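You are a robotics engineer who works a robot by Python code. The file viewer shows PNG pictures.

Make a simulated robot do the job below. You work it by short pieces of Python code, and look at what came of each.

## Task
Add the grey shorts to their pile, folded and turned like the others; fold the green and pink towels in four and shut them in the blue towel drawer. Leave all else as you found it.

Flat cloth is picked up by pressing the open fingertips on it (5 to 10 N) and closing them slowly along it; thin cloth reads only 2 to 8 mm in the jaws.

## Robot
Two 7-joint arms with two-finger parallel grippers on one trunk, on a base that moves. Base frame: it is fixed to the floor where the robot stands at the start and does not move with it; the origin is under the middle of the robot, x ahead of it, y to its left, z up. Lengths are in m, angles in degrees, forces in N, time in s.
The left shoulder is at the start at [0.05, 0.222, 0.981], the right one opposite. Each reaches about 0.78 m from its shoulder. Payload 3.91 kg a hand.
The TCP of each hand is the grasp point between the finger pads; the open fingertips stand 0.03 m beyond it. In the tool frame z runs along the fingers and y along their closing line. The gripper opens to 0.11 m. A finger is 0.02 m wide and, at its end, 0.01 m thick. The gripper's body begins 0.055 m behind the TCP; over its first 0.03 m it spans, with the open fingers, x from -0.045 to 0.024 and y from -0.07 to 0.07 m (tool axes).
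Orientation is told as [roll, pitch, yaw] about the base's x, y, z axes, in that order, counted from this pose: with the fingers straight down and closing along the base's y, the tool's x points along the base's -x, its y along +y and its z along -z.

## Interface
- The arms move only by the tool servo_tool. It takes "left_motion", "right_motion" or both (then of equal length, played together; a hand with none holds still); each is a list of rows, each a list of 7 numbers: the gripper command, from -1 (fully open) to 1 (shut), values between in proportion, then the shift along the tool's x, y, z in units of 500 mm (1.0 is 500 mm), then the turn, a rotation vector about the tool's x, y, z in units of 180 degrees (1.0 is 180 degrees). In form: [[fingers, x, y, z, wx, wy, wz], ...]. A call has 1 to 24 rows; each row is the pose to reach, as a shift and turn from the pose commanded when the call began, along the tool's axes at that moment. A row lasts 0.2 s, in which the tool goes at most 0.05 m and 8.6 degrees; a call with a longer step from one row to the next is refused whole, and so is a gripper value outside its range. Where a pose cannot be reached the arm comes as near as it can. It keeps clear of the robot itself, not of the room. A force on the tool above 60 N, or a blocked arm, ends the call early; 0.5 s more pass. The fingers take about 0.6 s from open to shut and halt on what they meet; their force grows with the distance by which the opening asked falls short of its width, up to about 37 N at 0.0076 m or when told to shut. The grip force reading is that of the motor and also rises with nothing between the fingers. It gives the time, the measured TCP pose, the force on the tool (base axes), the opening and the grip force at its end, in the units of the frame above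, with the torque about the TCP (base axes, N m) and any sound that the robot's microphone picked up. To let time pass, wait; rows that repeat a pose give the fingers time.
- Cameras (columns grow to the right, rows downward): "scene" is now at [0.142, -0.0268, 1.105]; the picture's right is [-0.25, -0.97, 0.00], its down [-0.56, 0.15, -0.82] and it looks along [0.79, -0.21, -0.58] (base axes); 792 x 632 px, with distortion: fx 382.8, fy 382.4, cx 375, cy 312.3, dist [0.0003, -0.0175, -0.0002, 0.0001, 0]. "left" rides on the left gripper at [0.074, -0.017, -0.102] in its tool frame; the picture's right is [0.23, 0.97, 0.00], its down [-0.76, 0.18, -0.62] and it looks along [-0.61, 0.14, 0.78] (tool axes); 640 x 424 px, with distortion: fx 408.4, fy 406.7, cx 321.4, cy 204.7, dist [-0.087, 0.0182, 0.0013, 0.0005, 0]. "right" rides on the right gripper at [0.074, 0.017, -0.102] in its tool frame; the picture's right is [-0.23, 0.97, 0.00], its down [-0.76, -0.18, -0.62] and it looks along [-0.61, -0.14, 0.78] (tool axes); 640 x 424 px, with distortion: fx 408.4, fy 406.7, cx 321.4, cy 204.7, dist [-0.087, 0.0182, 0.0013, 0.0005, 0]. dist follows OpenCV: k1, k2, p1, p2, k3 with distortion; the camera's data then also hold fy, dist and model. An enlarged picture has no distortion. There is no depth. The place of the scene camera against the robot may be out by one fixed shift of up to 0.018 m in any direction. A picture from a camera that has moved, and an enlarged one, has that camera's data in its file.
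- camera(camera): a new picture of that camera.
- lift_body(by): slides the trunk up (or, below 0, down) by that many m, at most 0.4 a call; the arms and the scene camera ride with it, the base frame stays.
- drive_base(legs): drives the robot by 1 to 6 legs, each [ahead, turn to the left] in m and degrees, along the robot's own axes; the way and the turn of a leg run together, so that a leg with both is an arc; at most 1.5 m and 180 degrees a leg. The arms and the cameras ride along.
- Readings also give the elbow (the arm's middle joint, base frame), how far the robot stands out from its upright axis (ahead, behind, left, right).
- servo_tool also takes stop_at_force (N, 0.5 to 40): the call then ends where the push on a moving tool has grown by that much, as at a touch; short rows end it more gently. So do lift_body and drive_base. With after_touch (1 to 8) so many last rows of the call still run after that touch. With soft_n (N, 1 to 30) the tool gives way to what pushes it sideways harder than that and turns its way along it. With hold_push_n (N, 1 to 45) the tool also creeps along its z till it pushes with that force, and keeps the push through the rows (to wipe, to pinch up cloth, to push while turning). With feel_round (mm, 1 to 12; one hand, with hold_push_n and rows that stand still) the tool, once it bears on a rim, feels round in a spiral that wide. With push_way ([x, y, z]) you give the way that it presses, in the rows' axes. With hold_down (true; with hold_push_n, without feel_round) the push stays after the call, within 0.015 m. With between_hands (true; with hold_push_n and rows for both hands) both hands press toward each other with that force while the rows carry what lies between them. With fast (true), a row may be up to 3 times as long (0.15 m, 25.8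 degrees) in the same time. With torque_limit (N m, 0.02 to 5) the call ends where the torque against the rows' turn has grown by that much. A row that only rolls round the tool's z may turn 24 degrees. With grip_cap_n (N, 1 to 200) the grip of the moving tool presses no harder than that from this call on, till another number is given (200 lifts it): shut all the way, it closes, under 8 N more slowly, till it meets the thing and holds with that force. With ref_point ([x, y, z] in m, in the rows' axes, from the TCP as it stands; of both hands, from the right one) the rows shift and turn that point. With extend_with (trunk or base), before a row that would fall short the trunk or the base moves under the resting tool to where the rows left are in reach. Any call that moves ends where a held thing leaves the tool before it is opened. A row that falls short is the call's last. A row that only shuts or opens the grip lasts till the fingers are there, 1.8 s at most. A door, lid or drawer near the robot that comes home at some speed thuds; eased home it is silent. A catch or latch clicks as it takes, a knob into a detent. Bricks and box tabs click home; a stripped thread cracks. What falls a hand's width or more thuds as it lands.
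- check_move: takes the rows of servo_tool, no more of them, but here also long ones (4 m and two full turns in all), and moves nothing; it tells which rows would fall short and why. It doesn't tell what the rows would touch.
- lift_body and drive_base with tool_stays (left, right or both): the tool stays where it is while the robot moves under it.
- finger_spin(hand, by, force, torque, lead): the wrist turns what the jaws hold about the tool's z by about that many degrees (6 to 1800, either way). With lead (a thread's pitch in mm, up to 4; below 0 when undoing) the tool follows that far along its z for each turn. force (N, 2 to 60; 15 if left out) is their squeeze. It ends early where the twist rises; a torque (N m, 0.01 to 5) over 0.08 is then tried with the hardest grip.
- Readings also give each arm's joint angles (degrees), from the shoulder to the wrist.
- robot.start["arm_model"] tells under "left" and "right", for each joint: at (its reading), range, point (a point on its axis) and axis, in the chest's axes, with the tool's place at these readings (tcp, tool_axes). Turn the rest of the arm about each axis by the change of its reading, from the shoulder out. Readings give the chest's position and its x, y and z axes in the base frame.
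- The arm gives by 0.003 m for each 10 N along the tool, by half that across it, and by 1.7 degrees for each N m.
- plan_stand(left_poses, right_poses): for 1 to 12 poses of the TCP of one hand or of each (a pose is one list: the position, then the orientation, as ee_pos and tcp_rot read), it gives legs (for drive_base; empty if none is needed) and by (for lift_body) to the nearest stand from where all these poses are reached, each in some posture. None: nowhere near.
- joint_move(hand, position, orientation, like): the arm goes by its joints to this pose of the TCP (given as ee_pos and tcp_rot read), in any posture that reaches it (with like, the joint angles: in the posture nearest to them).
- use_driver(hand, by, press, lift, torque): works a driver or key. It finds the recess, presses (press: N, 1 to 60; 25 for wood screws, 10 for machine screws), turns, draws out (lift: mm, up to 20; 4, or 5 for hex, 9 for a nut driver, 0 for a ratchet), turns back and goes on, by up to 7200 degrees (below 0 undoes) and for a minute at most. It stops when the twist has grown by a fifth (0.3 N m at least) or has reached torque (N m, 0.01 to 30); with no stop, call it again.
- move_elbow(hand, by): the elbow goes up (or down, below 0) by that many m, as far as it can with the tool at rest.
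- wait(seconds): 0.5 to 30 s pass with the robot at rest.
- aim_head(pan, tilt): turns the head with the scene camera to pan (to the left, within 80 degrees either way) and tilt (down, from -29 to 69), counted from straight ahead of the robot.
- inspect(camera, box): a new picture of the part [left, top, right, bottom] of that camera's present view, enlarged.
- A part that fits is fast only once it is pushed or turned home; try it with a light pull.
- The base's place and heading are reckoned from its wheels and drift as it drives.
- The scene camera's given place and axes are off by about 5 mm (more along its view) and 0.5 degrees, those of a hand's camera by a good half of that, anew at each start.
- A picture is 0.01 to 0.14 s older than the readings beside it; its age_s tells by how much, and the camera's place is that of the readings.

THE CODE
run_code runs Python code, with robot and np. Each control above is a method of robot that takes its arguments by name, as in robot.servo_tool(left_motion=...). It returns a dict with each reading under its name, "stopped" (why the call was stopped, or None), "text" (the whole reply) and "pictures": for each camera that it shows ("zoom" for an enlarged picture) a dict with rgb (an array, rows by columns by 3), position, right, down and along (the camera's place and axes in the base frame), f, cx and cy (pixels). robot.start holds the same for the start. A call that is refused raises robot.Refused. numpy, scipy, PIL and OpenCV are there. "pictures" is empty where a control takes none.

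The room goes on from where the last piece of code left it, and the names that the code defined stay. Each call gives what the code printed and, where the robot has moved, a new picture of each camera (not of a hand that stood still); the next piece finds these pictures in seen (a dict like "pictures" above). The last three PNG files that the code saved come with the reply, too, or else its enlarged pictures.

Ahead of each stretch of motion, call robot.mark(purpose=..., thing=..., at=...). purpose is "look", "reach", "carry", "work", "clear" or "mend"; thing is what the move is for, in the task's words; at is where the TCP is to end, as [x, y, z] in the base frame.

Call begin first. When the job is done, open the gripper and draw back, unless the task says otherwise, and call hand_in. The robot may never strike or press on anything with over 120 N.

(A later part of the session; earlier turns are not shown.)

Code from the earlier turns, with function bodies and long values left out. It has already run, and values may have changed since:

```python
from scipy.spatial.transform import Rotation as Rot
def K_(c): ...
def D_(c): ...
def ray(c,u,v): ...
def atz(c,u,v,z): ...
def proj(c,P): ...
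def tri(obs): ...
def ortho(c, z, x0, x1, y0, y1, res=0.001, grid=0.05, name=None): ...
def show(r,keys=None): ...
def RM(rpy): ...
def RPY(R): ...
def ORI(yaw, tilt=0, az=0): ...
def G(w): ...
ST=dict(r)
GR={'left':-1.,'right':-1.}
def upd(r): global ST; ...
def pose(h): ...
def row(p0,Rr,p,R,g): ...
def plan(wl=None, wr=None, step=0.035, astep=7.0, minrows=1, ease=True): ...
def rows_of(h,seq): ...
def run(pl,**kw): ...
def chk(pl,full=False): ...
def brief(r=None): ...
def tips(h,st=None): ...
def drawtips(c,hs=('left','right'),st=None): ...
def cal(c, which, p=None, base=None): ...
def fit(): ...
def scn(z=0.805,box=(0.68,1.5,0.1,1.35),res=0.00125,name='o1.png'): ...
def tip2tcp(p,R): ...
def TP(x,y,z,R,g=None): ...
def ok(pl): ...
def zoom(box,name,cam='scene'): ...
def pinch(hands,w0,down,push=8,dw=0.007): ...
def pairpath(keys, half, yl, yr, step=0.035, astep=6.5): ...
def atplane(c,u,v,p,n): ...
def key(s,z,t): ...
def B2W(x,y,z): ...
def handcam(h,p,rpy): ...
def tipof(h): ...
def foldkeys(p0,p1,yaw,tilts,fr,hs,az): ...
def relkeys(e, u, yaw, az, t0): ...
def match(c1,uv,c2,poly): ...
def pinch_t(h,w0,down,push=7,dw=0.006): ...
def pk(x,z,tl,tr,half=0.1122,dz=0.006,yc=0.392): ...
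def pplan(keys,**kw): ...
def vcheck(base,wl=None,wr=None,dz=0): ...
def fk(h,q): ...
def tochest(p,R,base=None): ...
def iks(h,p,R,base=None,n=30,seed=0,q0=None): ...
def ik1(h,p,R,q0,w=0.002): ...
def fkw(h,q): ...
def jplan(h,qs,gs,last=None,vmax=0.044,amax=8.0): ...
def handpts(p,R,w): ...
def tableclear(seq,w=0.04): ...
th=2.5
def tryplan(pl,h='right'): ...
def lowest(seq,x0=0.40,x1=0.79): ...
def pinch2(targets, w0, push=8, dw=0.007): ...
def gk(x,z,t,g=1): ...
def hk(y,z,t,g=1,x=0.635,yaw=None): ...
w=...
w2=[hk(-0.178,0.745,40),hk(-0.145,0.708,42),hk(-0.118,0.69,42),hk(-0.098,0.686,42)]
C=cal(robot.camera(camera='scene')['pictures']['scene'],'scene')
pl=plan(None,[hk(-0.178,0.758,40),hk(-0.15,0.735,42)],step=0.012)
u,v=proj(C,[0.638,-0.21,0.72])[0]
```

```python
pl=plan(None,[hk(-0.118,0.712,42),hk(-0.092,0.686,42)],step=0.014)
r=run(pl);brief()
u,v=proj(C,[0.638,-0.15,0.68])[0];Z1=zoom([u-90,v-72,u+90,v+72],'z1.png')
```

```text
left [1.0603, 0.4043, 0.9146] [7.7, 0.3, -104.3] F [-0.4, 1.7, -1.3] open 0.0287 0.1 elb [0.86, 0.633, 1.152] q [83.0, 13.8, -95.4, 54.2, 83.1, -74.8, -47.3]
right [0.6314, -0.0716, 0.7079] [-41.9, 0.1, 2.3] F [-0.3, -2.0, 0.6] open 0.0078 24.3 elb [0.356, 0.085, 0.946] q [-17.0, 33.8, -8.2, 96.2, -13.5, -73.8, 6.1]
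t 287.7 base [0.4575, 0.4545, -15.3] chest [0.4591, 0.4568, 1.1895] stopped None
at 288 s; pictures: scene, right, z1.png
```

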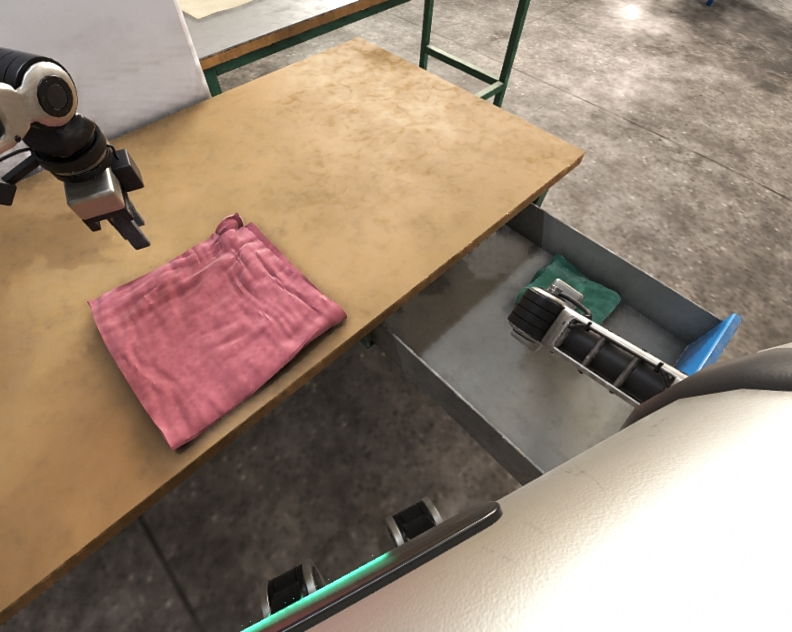

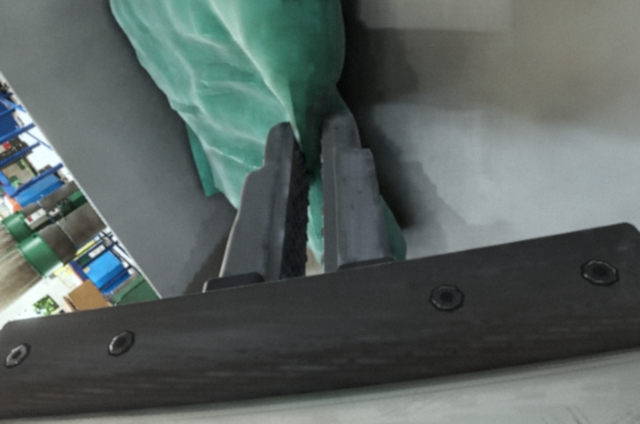

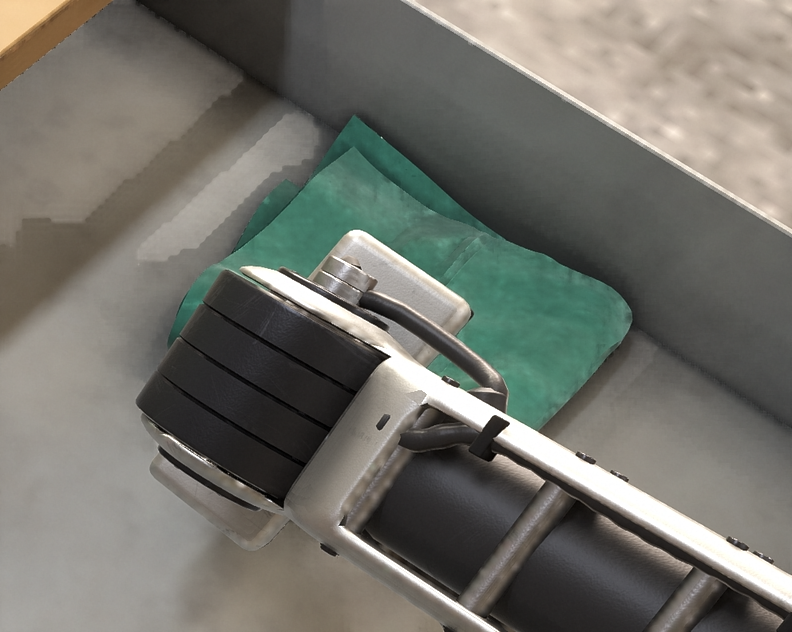

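```python
for nm,uv in dict(second=(355,116),top=(353,148),lowend=(288,180),lowside=(237,250),nearcorner=(632,315),crease=(170,340)).items(): print(nm,atz(Z1,*uv,0.661).round(3),atz(Z1,*uv,0.675).round(3))
u,v=proj(C,[0.70,-0.16,0.665])[0];Z2=zoom([u-40,v-32,u+40,v+32],'z1.png');Z3=zoom([80,0,420,260],'z2.png','right')
```

```text
second [ 0.723 -0.252  0.661] [ 0.719 -0.238  0.675]
top [ 0.711 -0.235  0.661] [ 0.708 -0.221  0.675]
lowend [ 0.719 -0.195  0.661] [ 0.715 -0.182  0.675]
lowside [ 0.709 -0.143  0.661] [ 0.705 -0.131  0.675]
nearcorner [ 0.572 -0.25   0.661] [ 0.572 -0.235  0.675]
crease [ 0.697 -0.08   0.661] [ 0.693 -0.07   0.675]
at 288 s; pictures: z1.png, z2.png
```

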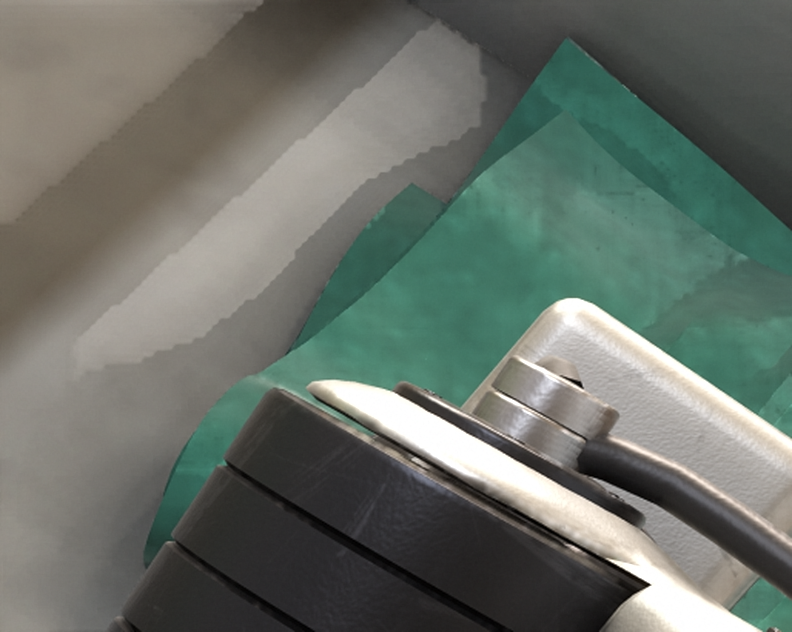

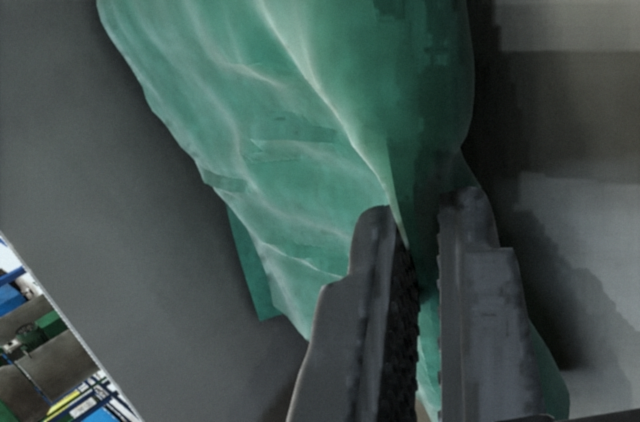

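```python
def fk_(x,z,t,g=1,yaw=None): return TP(x,-0.15+(x-0.65)*0.0437,z,ORI(th+90 if yaw is None else yaw,t,th+180),g)
w=[hk(-0.105,0.77,32),TP(0.58,-0.135,0.885,ORI(30,18,-120),1),fk_(0.45,0.925,20,yaw=75),fk_(0.372,0.885,28),fk_(0.378,0.85,30),fk_(0.425,0.812,32),fk_(0.475,0.778,34)]
w2=[fk_(0.52,0.74,35),fk_(0.555,0.705,36),fk_(0.585,0.686,36)]
pl=plan(None,w+w2,step=0.03);chk(pl);print(tableclear(pl['right'],0.01))
chk(plan(None,w,step=0.03));
```

```text
30 rows; every row is in reach
0.0757729086812356
25 rows; every row is in reach
at 288 s; pictures: scene
```

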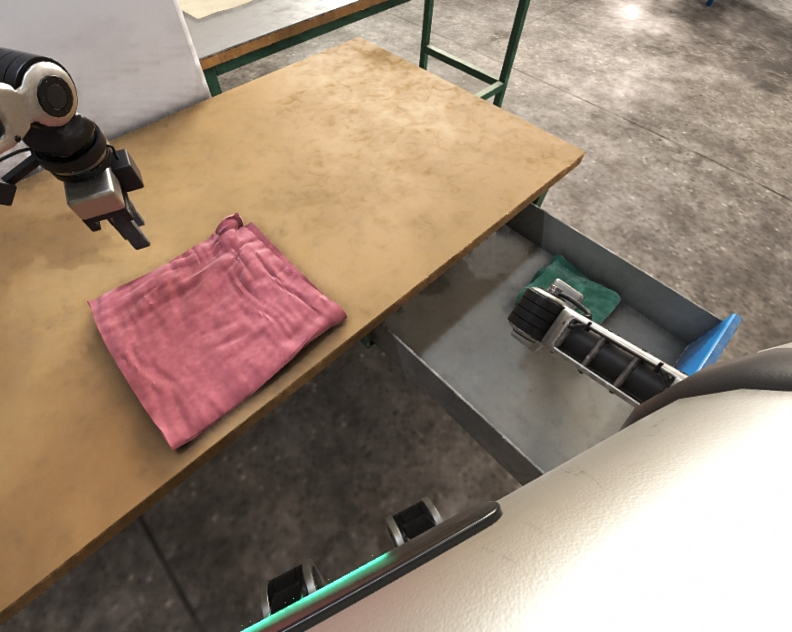

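```python
robot.mark(purpose="mend", thing="green towel: lay it with its edges even", at=[0.603,-0.153,0.71])
r=run(plan(None,w,step=0.03));brief()
C=cal(robot.camera(camera='scene')['pictures']['scene'],'scene');u,v=proj(C,[0.47,-0.16,0.75])[0];print(u,v);u=min(u,700);Z1=zoom([u-90,v-72,u+90,v+72],'z1.png')
```

```text
left [1.0603, 0.4043, 0.9146] [7.7, 0.3, -104.3] F [-0.7, 2.0, -0.5] open 0.0287 0.1 elb [0.86, 0.633, 1.152] q [83.0, 13.8, -95.4, 54.2, 83.1, -74.8, -47.3]
right [0.491, -0.1574, 0.8026] [34.1, 0.5, 92.2] F [-2.2, 0.6, -1.1] open 0.0061 17.5 elb [0.362, -0.034, 1.079] q [-19.0, 68.5, -1.6, 81.9, 57.3, -97.9, -112.7]
t 293.7 base [0.4575, 0.4545, -15.3] chest [0.4591, 0.4568, 1.1894] stopped None
677.6439799706 337.5489370669195
at 294 s; pictures: scene, right, z1.png
```

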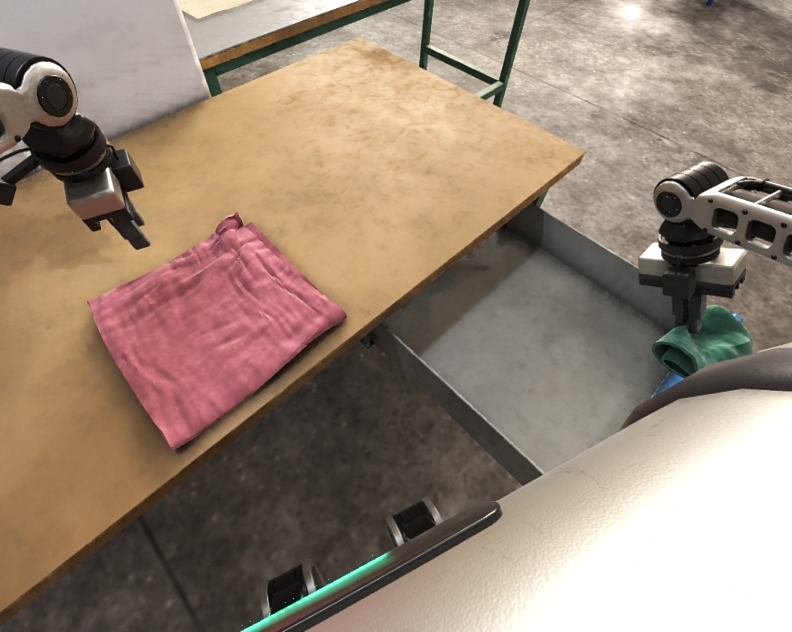

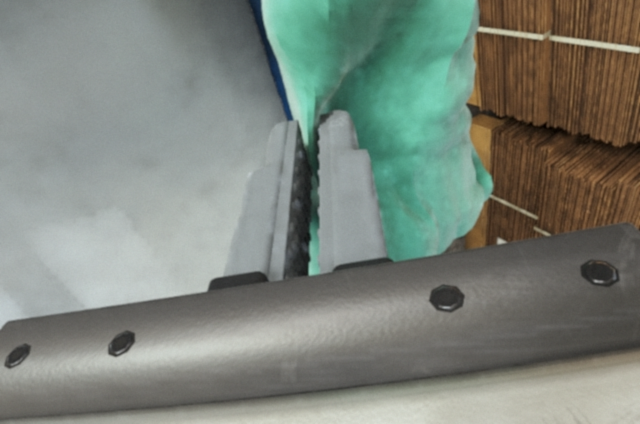

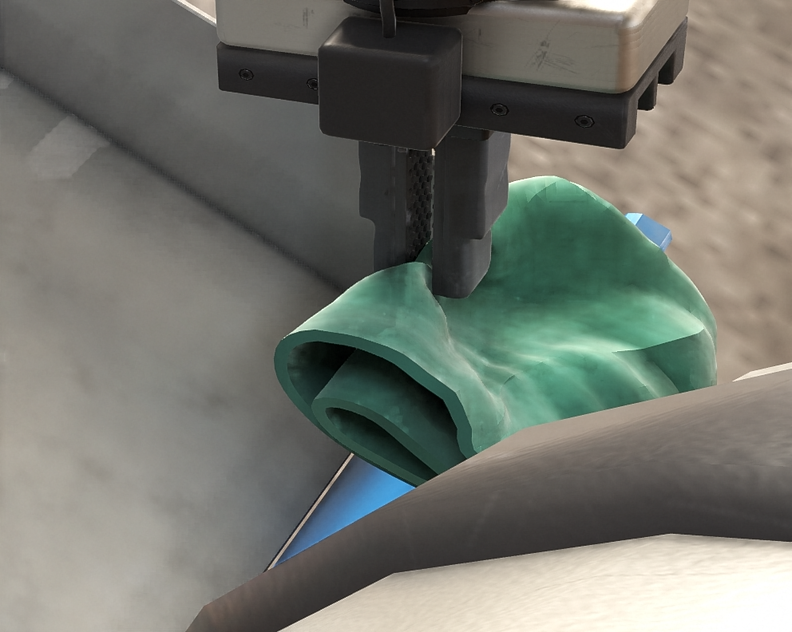

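```python
r=run(plan(None,w2,step=0.016));brief()
u,v=proj(C,[0.52,-0.16,0.68])[0];Z1=zoom([u-75,v-60,u+75,v+60],'z1.png')
```

```text
left [1.0603, 0.4043, 0.9146] [7.7, 0.3, -104.3] F [-0.5, 1.9, -0.4] open 0.0287 0.0 elb [0.86, 0.633, 1.152] q [83.0, 13.8, -95.4, 54.2, 83.1, -74.8, -47.3]
right [0.6032, -0.1519, 0.7105] [35.7, 0.0, 92.5] F [-3.3, 1.0, -1.7] open 0.0061 17.6 elb [0.511, 0.01, 0.997] q [26.4, 43.0, -27.4, 40.8, 35.1, -94.7, -122.8]
t 296.5 base [0.4575, 0.4545, -15.3] chest [0.459, 0.4568, 1.1894] stopped None
at 297 s; pictures: scene, right, z1.png
```

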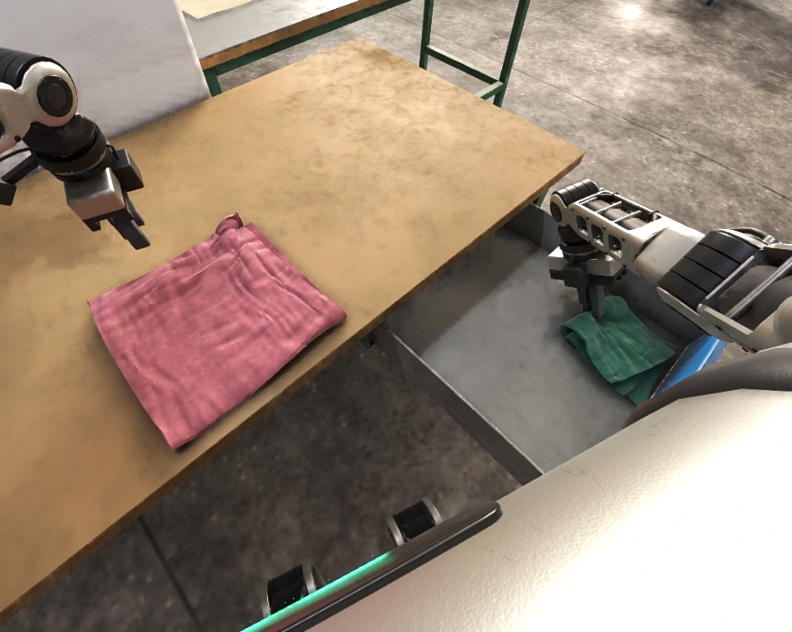

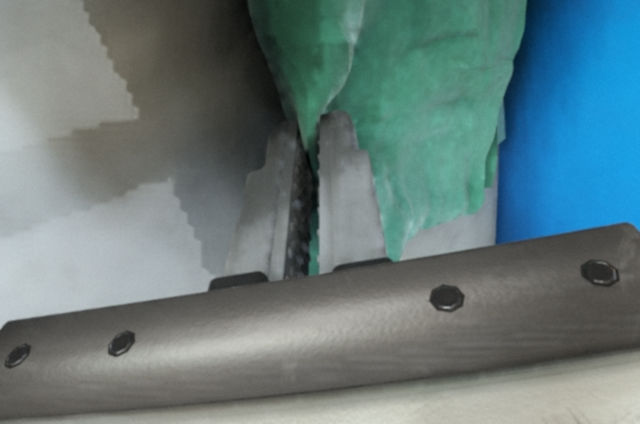

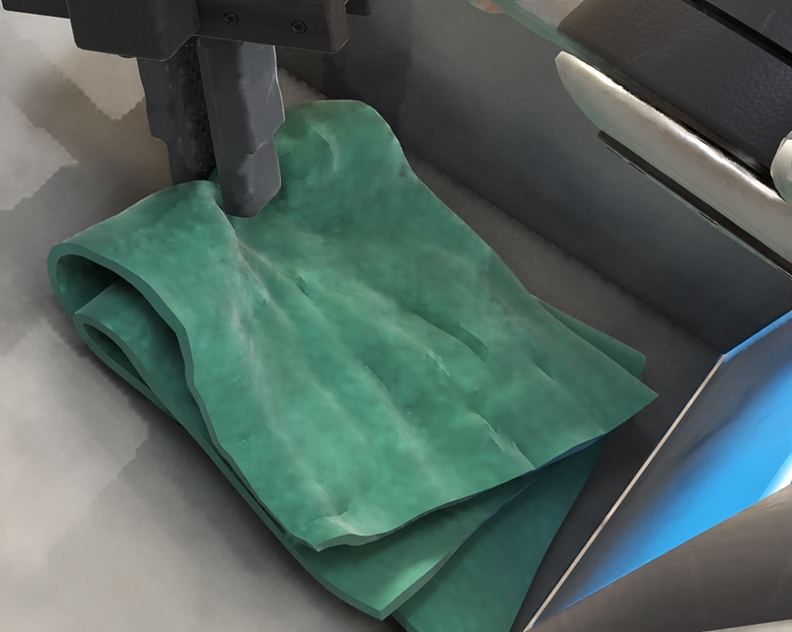

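```python
import inspect as _i
r=robot.camera(camera='scene')
from PIL import Image
Image.fromarray(r['pictures']['scene']['rgb']).save('s.png')
r2=robot.camera(camera='right')
Image.fromarray(r2['pictures']['right']['rgb']).save('r.png')
```

```text
at 297 s; pictures: s.png, r.png
```

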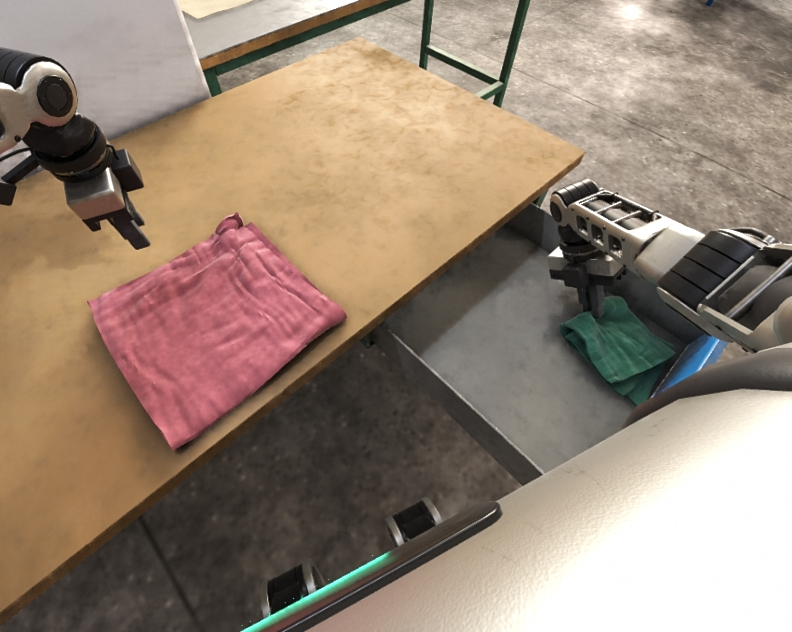

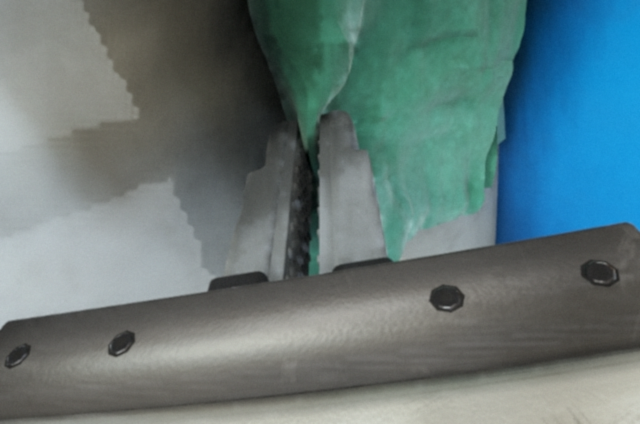

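```python
z=zoom((530,260,720,420),'z1.png')
ortho(z,0.665,(0.38,0.68,-0.28,0.02),0.0004,name='o1.png') if False else None
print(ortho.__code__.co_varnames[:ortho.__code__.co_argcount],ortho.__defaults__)
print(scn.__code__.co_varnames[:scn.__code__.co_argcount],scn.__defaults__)
c=scn(0.667,(0.38,0.68,-0.28,0.02),0.0004)
brief()
```

```text
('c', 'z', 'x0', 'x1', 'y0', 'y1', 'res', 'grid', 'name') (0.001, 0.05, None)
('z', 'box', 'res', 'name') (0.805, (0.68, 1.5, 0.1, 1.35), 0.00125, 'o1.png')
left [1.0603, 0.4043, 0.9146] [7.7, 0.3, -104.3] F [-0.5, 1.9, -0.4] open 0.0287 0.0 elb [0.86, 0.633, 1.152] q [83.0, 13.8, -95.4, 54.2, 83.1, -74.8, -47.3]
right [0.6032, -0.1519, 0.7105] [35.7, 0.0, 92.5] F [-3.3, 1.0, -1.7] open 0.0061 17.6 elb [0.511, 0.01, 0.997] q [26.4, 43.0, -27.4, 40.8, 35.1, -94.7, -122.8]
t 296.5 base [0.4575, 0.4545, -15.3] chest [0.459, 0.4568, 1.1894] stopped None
at 297 s; pictures: z1.png, o1.png
```

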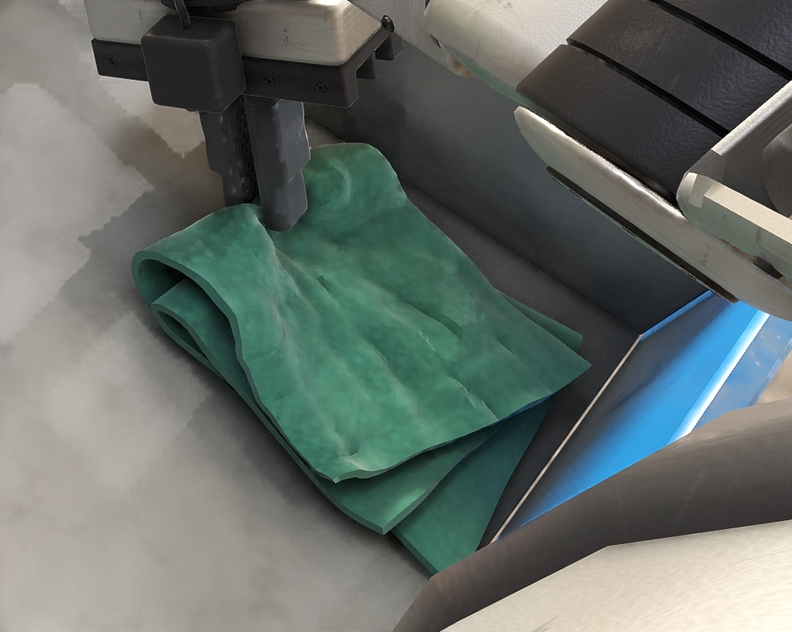

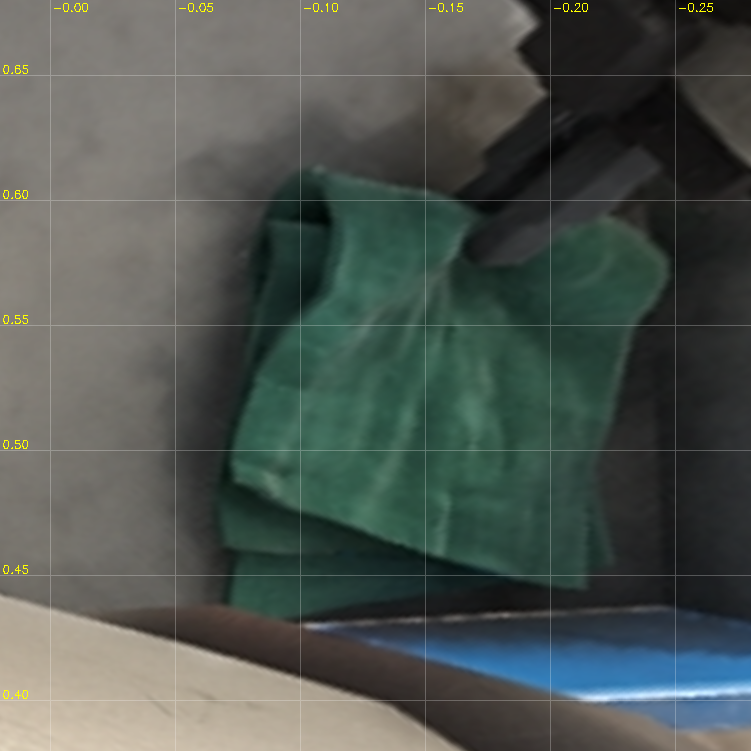

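```python
print(tipof('right'),th)
w=[fk_(0.615,0.683,26),fk_(0.65,0.678,12)]
pl=plan(None,w,step=0.018,astep=5)
print(ok(pl))
```

```text
[ 0.5857 -0.1527  0.6861] 2.5
6 rows; every row is in reach
True
at 297 s; pictures: scene
```

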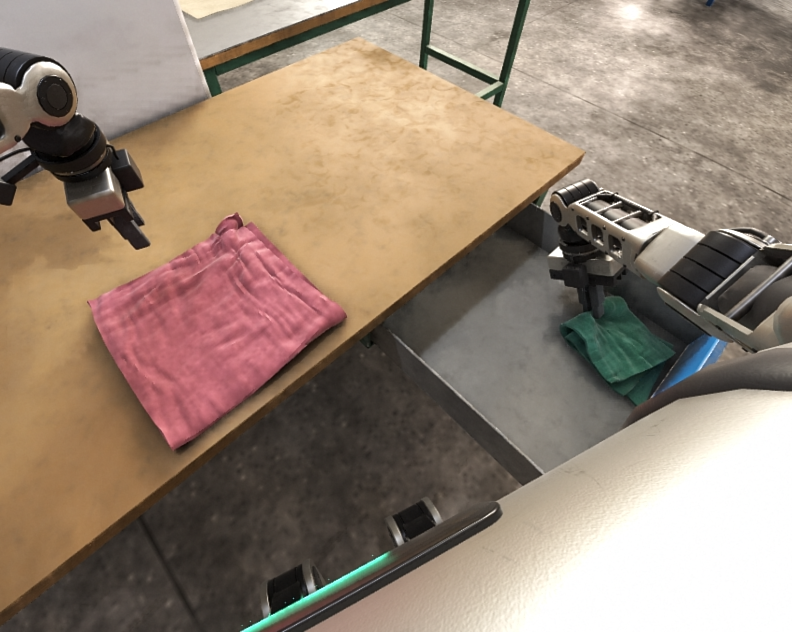

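```python
w=[fk_(0.62,0.684,25),fk_(0.66,0.679,12)]
pl=plan(None,w,step=0.018,astep=5)
print(ok(pl),tableclear(pl['right']))
robot.mark(purpose='carry',thing='green towel',at=[float(v) for v in w[-1][0]])
r=run(pl);brief()
z=zoom((500,220,700,400),'z1.png')
ortho(z,0.667,0.43,0.73,-0.28,0.02,0.0004,0.05,'o1.png');None
```

```text
6 rows; every row is in reach
True 0.04171726306801798
left [1.0603, 0.4043, 0.9145] [7.7, 0.3, -104.3] F [-0.5, 1.8, -0.5] open 0.0287 0.1 elb [0.86, 0.633, 1.152] q [83.0, 13.8, -95.4, 54.2, 83.1, -74.8, -47.3]
right [0.6657, -0.1495, 0.708] [12.7, -0.2, 92.5] F [-2.2, -0.2, 1.3] open 0.0051 37.2 elb [0.486, 0.006, 0.995] q [20.2, 45.0, -17.5, 51.7, 43.9, -82.7, -122.6]
t 298.5 base [0.4575, 0.4545, -15.3] chest [0.4591, 0.4569, 1.1894] stopped None
at 298 s; pictures: scene, right, z1.png, o1.png
```

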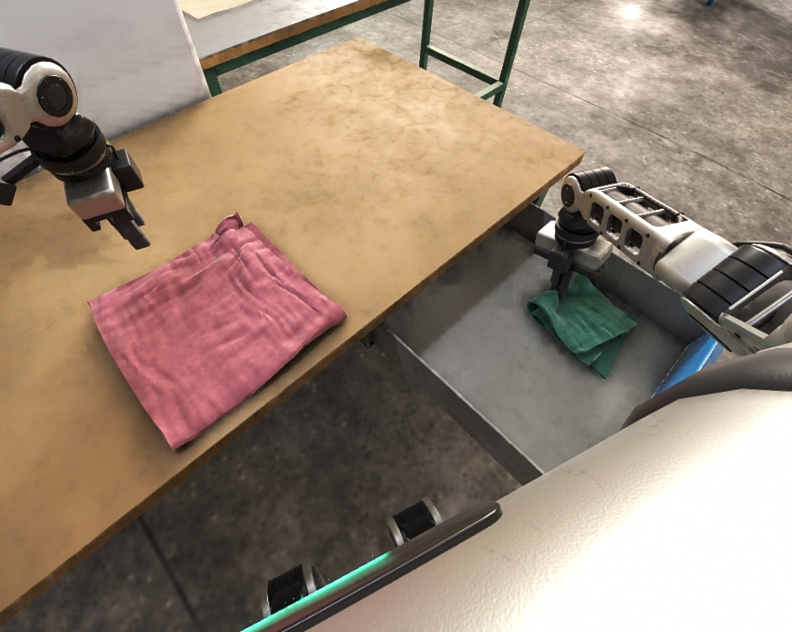

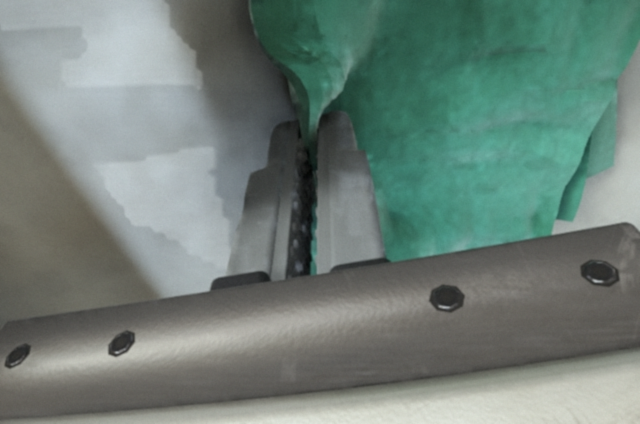

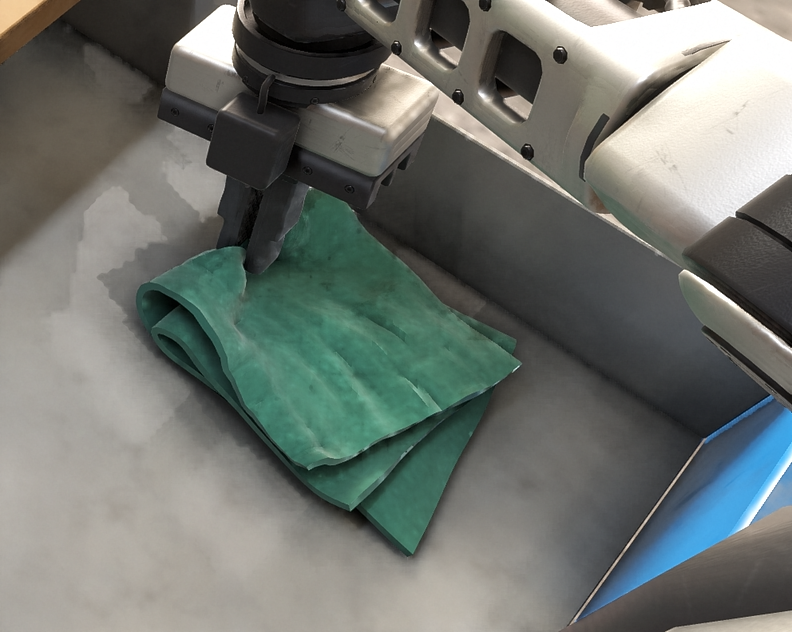

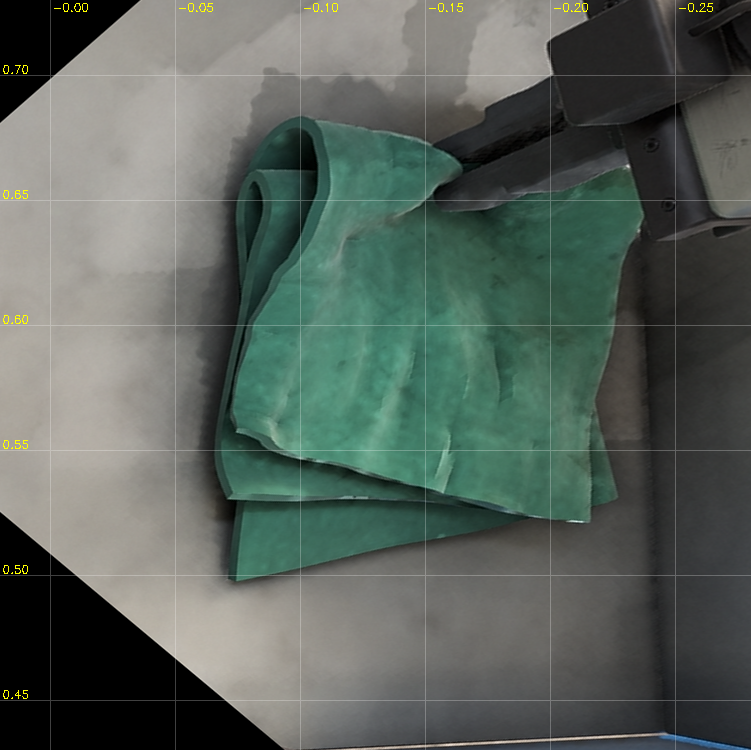

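```python
R0=ORI(th+90)
w=[fk_(0.661,0.680,11,G(0.012)),fk_(0.662,0.683,9,G(0.028)),fk_(0.661,0.712,6,G(0.028)),TP(0.62,-0.118,0.722,ORI(th+90,2,th+180),G(0.02)),TP(0.582,-0.094,0.698,R0,1)]
pl=plan(None,w,step=0.025,astep=5)
print(ok(pl),tableclear(pl['right']))
robot.mark(purpose='clear',thing='green towel',at=[float(v) for v in w[-1][0]])
r=run(pl);brief()
z=zoom((500,220,700,400),'z1.png')
ortho(z,0.667,0.43,0.73,-0.28,0.02,0.0004,0.05,'o1.png');None
```

```text
24 rows; every row is in reach
True 0.08676042952804923
left [1.0603, 0.4043, 0.9145] [7.7, 0.3, -104.3] F [0.7, 1.4, 0.3] open 0.0287 0.1 elb [0.86, 0.633, 1.152] q [83.0, 13.8, -95.4, 54.2, 83.1, -74.8, -47.3]
right [0.7235, -0.0659, 0.6951] [-12.9, 12.7, 0.0] F [-0.7, 0.2, -0.2] open 0.0 28.3 elb [0.502, 0.081, 0.936] q [15.0, 26.3, -6.3, 66.8, 11.0, -89.1, -19.9]
t 303.7 base [0.4575, 0.4545, -15.3] chest [0.4591, 0.4568, 1.1894] stopped None
at 304 s; pictures: scene, right, z1.png, o1.png
```

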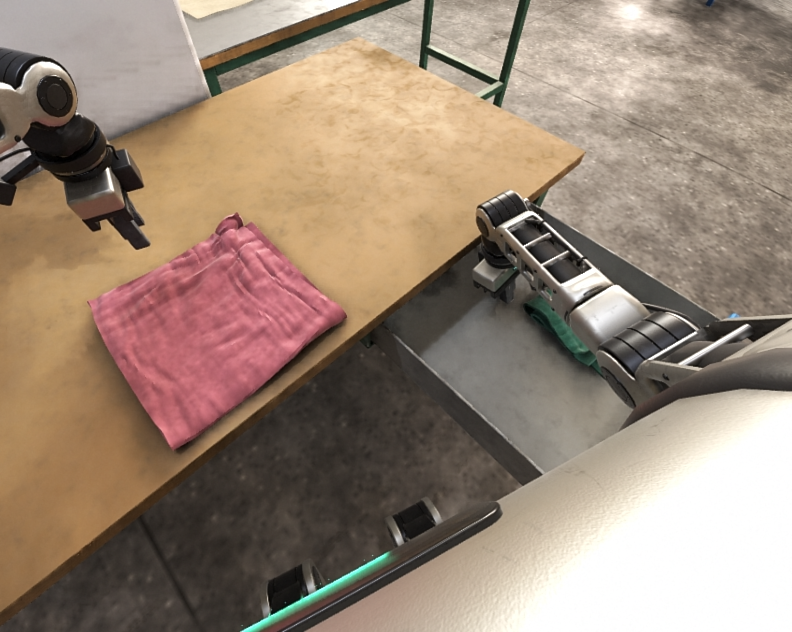

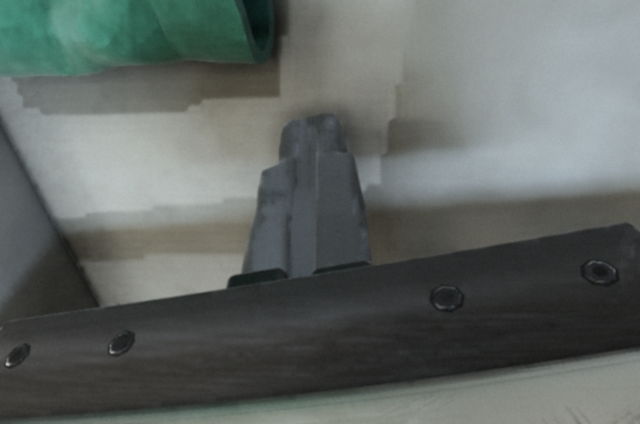

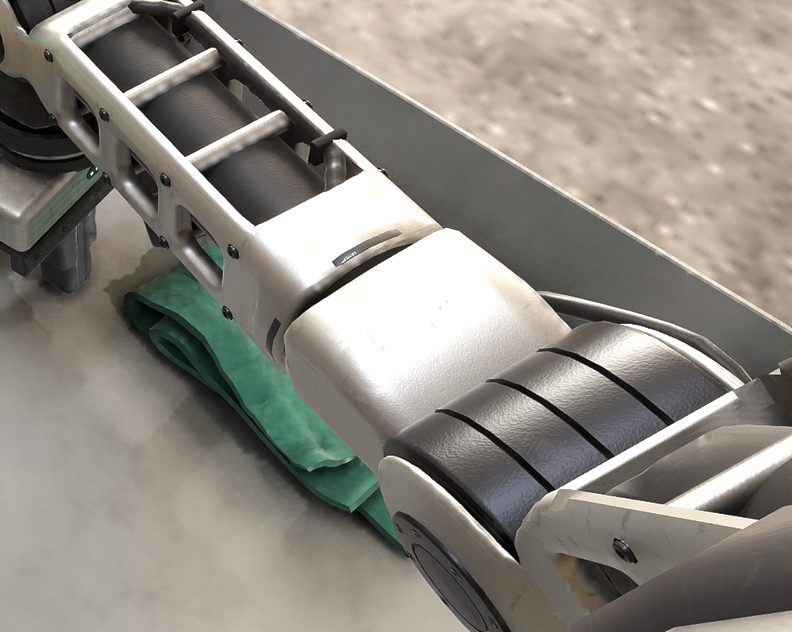

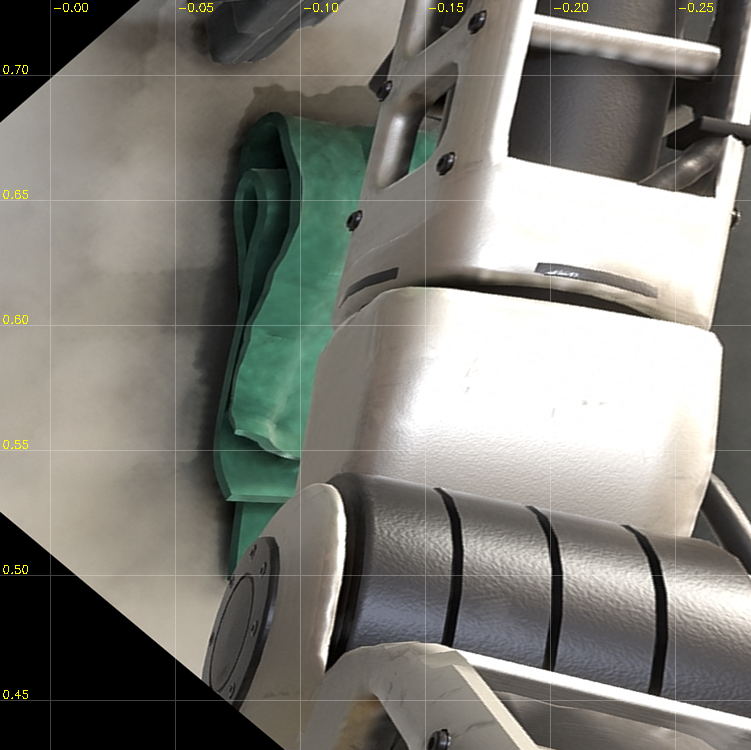

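```python
print(R0)
print(ST['text'])
import types
used=set()
for n,f in list(globals().items()):
    if isinstance(f,types.FunctionType) and f.__globals__ is globals():
        def names(c):
            s=set(c.co_names)
            for k in c.co_consts:
                if isinstance(k,types.CodeType): s|=names(k)
            return s
        used|={x for x in names(f.__code__) if x in globals() and not isinstance(globals()[x],(types.FunctionType,types.ModuleType,type))}
print(sorted(used))
```

```text
[[ 0.0436 -0.999   0.    ]
 [-0.999  -0.0436  0.    ]
 [ 0.      0.     -1.    ]]
time: 303.7
left_ee_pos: [1.0603, 0.4043, 0.9145]
left_tcp_rot: [7.7, 0.3, -104.3]
left_wrist_force: [0.7, 1.4, 0.3]
left_wrist_torque: [-0.11, 0.2, -0.15]
left_opening: 0.0287
left_finger_force: 0.1
left_joint angles: [83.0, 13.8, -95.4, 54.2, 83.1, -74.8, -47.3]
left_elbow: [0.86, 0.633, 1.152]
right_ee_pos: [0.7235, -0.0659, 0.6951]
right_tcp_rot: [-12.9, 12.7, 0.0]
right_wrist_force: [-0.7, 0.2, -0.2]
right_wrist_torque: [-0.15, -0.17, 0.09]
right_opening: 0.0
right_finger_force: 28.3
right_joint angles: [15.0, 26.3, -6.3, 66.8, 11.0, -89.1, -19.9]
right_elbow: [0.502, 0.081, 0.936]
right joints allow a turn about the tool's z of: [230.0, -170.0]
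trunk travel left (down, up): [-0.431, 0.051]
robot x, y, heading: [0.4575, 0.4545, -15.3]
stands out: [0.64, 0.29, 0.34, 0.48]
chest position: [0.4591, 0.4568, 1.1894]
chest axes: [[0.9661, -0.2581, 0.0], [0.2581, 0.9661, 0.0], [0.0, 0.0, 1.0]]
head pan, tilt: [-24.9, 58.0]
['AM', 'CAL', 'GR', 'KN', 'L4', 'R0', 'R4', 'ST', 'ST4', 'UN', 'ZS', 'ah', 'at', 'bt', 'c0', 'robot', 'th', 'x']
at 304 s; pictures: none, as the robot has not moved
```

```python
R0=np.diag([-1.,1.,-1.])
r=robot.camera(camera='right');c=r['pictures']['right']
p,R=pose('right')
print('cam from pose',p+R@np.array([0.074,0.017,-0.102]),'cam told',c['position'])
print('tip',tipof('right'),'clear of bench',tableclear([(p,R,1)],0.0))
Image.fromarray(c['rgb']).save('r.png')
r=robot.camera(camera='scene');Image.fromarray(r['pictures']['scene']['rgb']).save('s.png')
print(r['text'][:300]);print(GR)
```

```text
cam from pose [ 0.6723 -0.0266  0.8047] cam told [ 0.6725 -0.0268  0.8044]
tip [ 0.7171 -0.0726  0.6666] clear of bench 0.003699996081342638
taken
{'left': 0.4545454545454546, 'right': 1.0}
at 304 s; pictures: r.png, s.png
```

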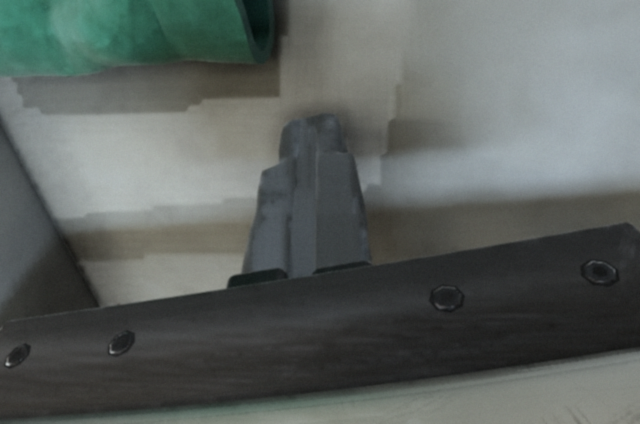

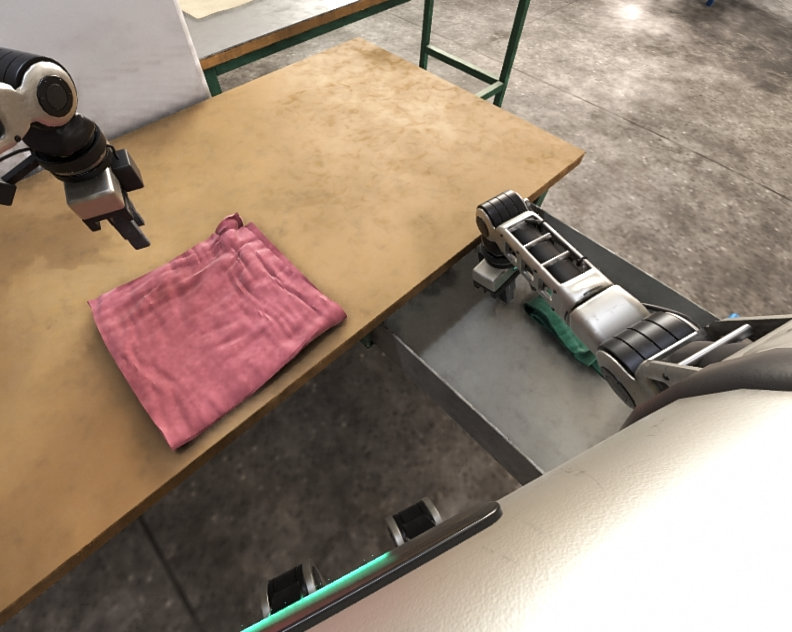

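```python
Rv=ORI(th)
p,R=pose('right')
Rmid=R@Rot.from_rotvec(0.55*Rot.from_matrix(R.T@Rv).as_rotvec()).as_matrix()
w=[TP(0.708,-0.073,0.695,Rmid,1),TP(0.66,-0.083,0.715,Rv,1),TP(0.60,-0.091,0.708,Rv,1),TP(0.585,-0.092,0.692,Rv,1)]
pl=plan(None,w,step=0.028,astep=5)
print(ok(pl),[round(tableclear([s],0.0),3) for s in pl['right']])
assert ok(pl)
robot.mark(purpose='mend',thing='green towel',at=[float(v) for v in w[-1][0]])
r=run(pl);brief()
z=zoom((500,220,700,400),'z1.png')
```

```text
8 rows; every row is in reach
True [np.float64(0.008), np.float64(0.023), np.float64(0.044), np.float64(0.074), np.float64(0.104), np.float64(0.134), np.float64(0.157), np.float64(0.167)]
8 rows; every row is in reach
left [1.0603, 0.4044, 0.9146] [7.7, 0.3, -104.3] F [0.6, 1.4, 0.2] open 0.0287 0.1 elb [0.86, 0.633, 1.152] q [83.0, 13.8, -95.4, 54.2, 83.1, -74.7, -47.3]
right [0.5853, -0.0914, 0.7225] [-0.1, -0.1, 2.5] F [-1.6, -0.6, 0.0] open 0.0 28.7 elb [0.357, 0.083, 0.947] q [-16.3, 32.2, 23.4, 89.4, 35.6, -86.2, -37.6]
t 305.8 base [0.4575, 0.4545, -15.3] chest [0.4591, 0.4568, 1.1898] stopped None
at 306 s; pictures: scene, right, z1.png
```

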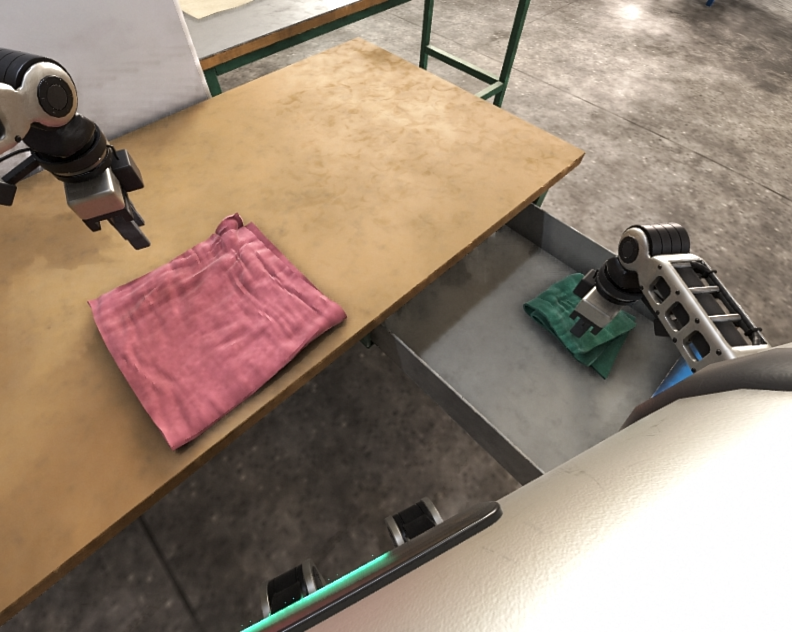

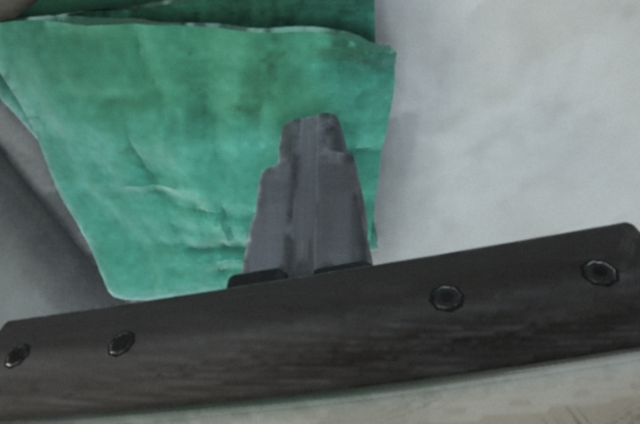

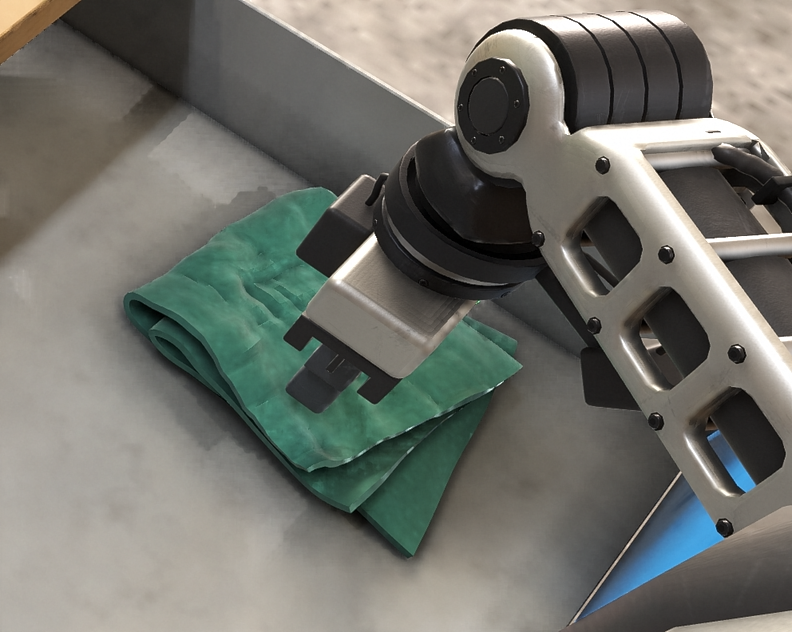

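```python
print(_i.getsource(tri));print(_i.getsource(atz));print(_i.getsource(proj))
cr=cal(robot.camera(camera='right')['pictures']['right'],'right')
print(tri([(z,(307,469)),(cr,(395,52))]) if tri.__code__.co_argcount==1 else tri(z,(307,469),cr,(395,52)))
ortho(cr,0.673,0.52,0.72,-0.25,-0.05,0.0003,0.05,'o2.png')
ortho(z,0.673,0.52,0.72,-0.25,-0.05,0.0003,0.05,'o1.png');None
```

```text
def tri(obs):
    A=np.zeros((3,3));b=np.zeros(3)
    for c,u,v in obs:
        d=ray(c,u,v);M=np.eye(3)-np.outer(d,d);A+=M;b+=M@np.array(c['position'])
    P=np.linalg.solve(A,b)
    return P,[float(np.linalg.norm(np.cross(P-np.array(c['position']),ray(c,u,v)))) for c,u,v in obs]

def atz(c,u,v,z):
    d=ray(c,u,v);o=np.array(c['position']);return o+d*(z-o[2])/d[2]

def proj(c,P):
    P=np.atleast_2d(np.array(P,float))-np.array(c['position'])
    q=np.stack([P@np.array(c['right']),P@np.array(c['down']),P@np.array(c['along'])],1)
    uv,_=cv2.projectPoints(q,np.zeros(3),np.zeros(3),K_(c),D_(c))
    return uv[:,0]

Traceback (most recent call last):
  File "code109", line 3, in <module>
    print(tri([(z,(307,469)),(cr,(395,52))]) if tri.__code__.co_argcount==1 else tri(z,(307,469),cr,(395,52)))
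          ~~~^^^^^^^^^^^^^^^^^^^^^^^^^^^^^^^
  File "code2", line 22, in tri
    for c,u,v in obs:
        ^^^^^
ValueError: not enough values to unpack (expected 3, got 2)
at 306 s; pictures: none, as the robot has not moved
```

```python
print(tri([(z,307,469),(cr,395,52)]))
print(tri([(z,125,297),(cr,376,248)]))
ortho(cr,0.673,0.52,0.72,-0.25,-0.05,0.0003,0.05,'o2.png')
ortho(z,0.673,0.52,0.72,-0.25,-0.05,0.0003,0.05,'o1.png');None
```

```text
(array([ 0.5588, -0.0601,  0.6867]), [0.0009955143542940091, 0.0009955143542941948])
(array([ 0.679 , -0.0806,  0.665 ]), [0.008085336018217683, 0.008085336018217726])
at 306 s; pictures: o2.png, o1.png
```

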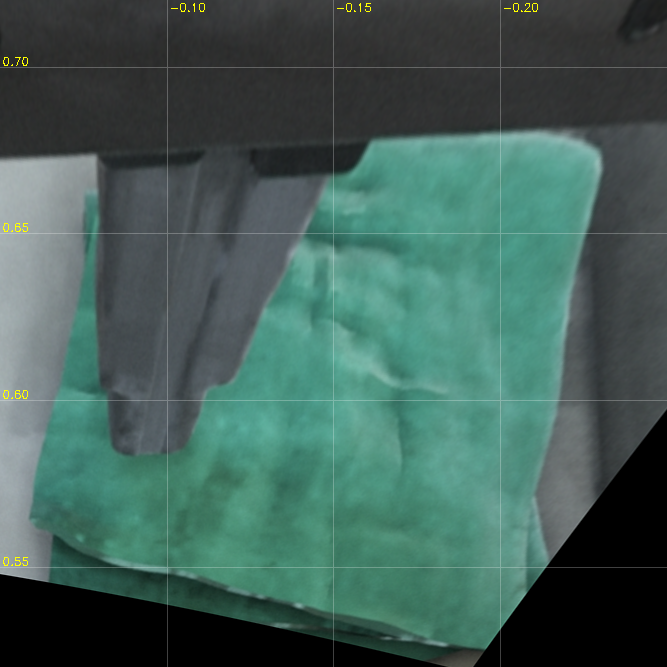

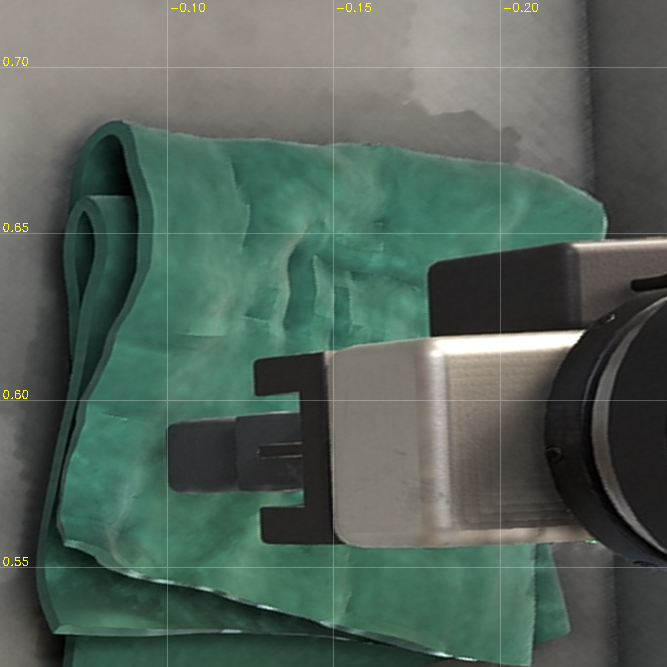

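```python
w=[TP(0.584,-0.088,0.679,Rv,1),TP(0.579,-0.086,0.675,Rv,1),TP(0.563,-0.086,0.6745,Rv,1)]
pl=plan(None,w,step=0.008,astep=5)
assert ok(pl)
robot.mark(purpose='work',thing='green towel',at=[float(v) for v in TP(0.545,-0.086,0.6745,Rv)[0]])
r=run(pl);brief()
z=zoom((500,220,700,400),'z1.png')
ortho(z,0.675,0.47,0.72,-0.25,-0.0,0.00035,0.05,'o1.png');None
```

```text
6 rows; every row is in reach
left [1.0603, 0.4043, 0.9145] [7.7, 0.3, -104.3] F [0.6, 1.3, 0.3] open 0.0287 0.0 elb [0.86, 0.633, 1.152] q [83.0, 13.8, -95.4, 54.2, 83.1, -74.7, -47.3]
right [0.5638, -0.0865, 0.7047] [-0.1, 0.0, 2.5] F [-0.6, -0.3, 0.5] open 0.0 28.6 elb [0.343, 0.092, 0.947] q [-19.9, 30.9, 24.4, 88.8, 35.7, -82.6, -39.1]
t 307.3 base [0.4575, 0.4545, -15.3] chest [0.4591, 0.4568, 1.1898] stopped None
at 307 s; pictures: scene, right, z1.png, o1.png
```

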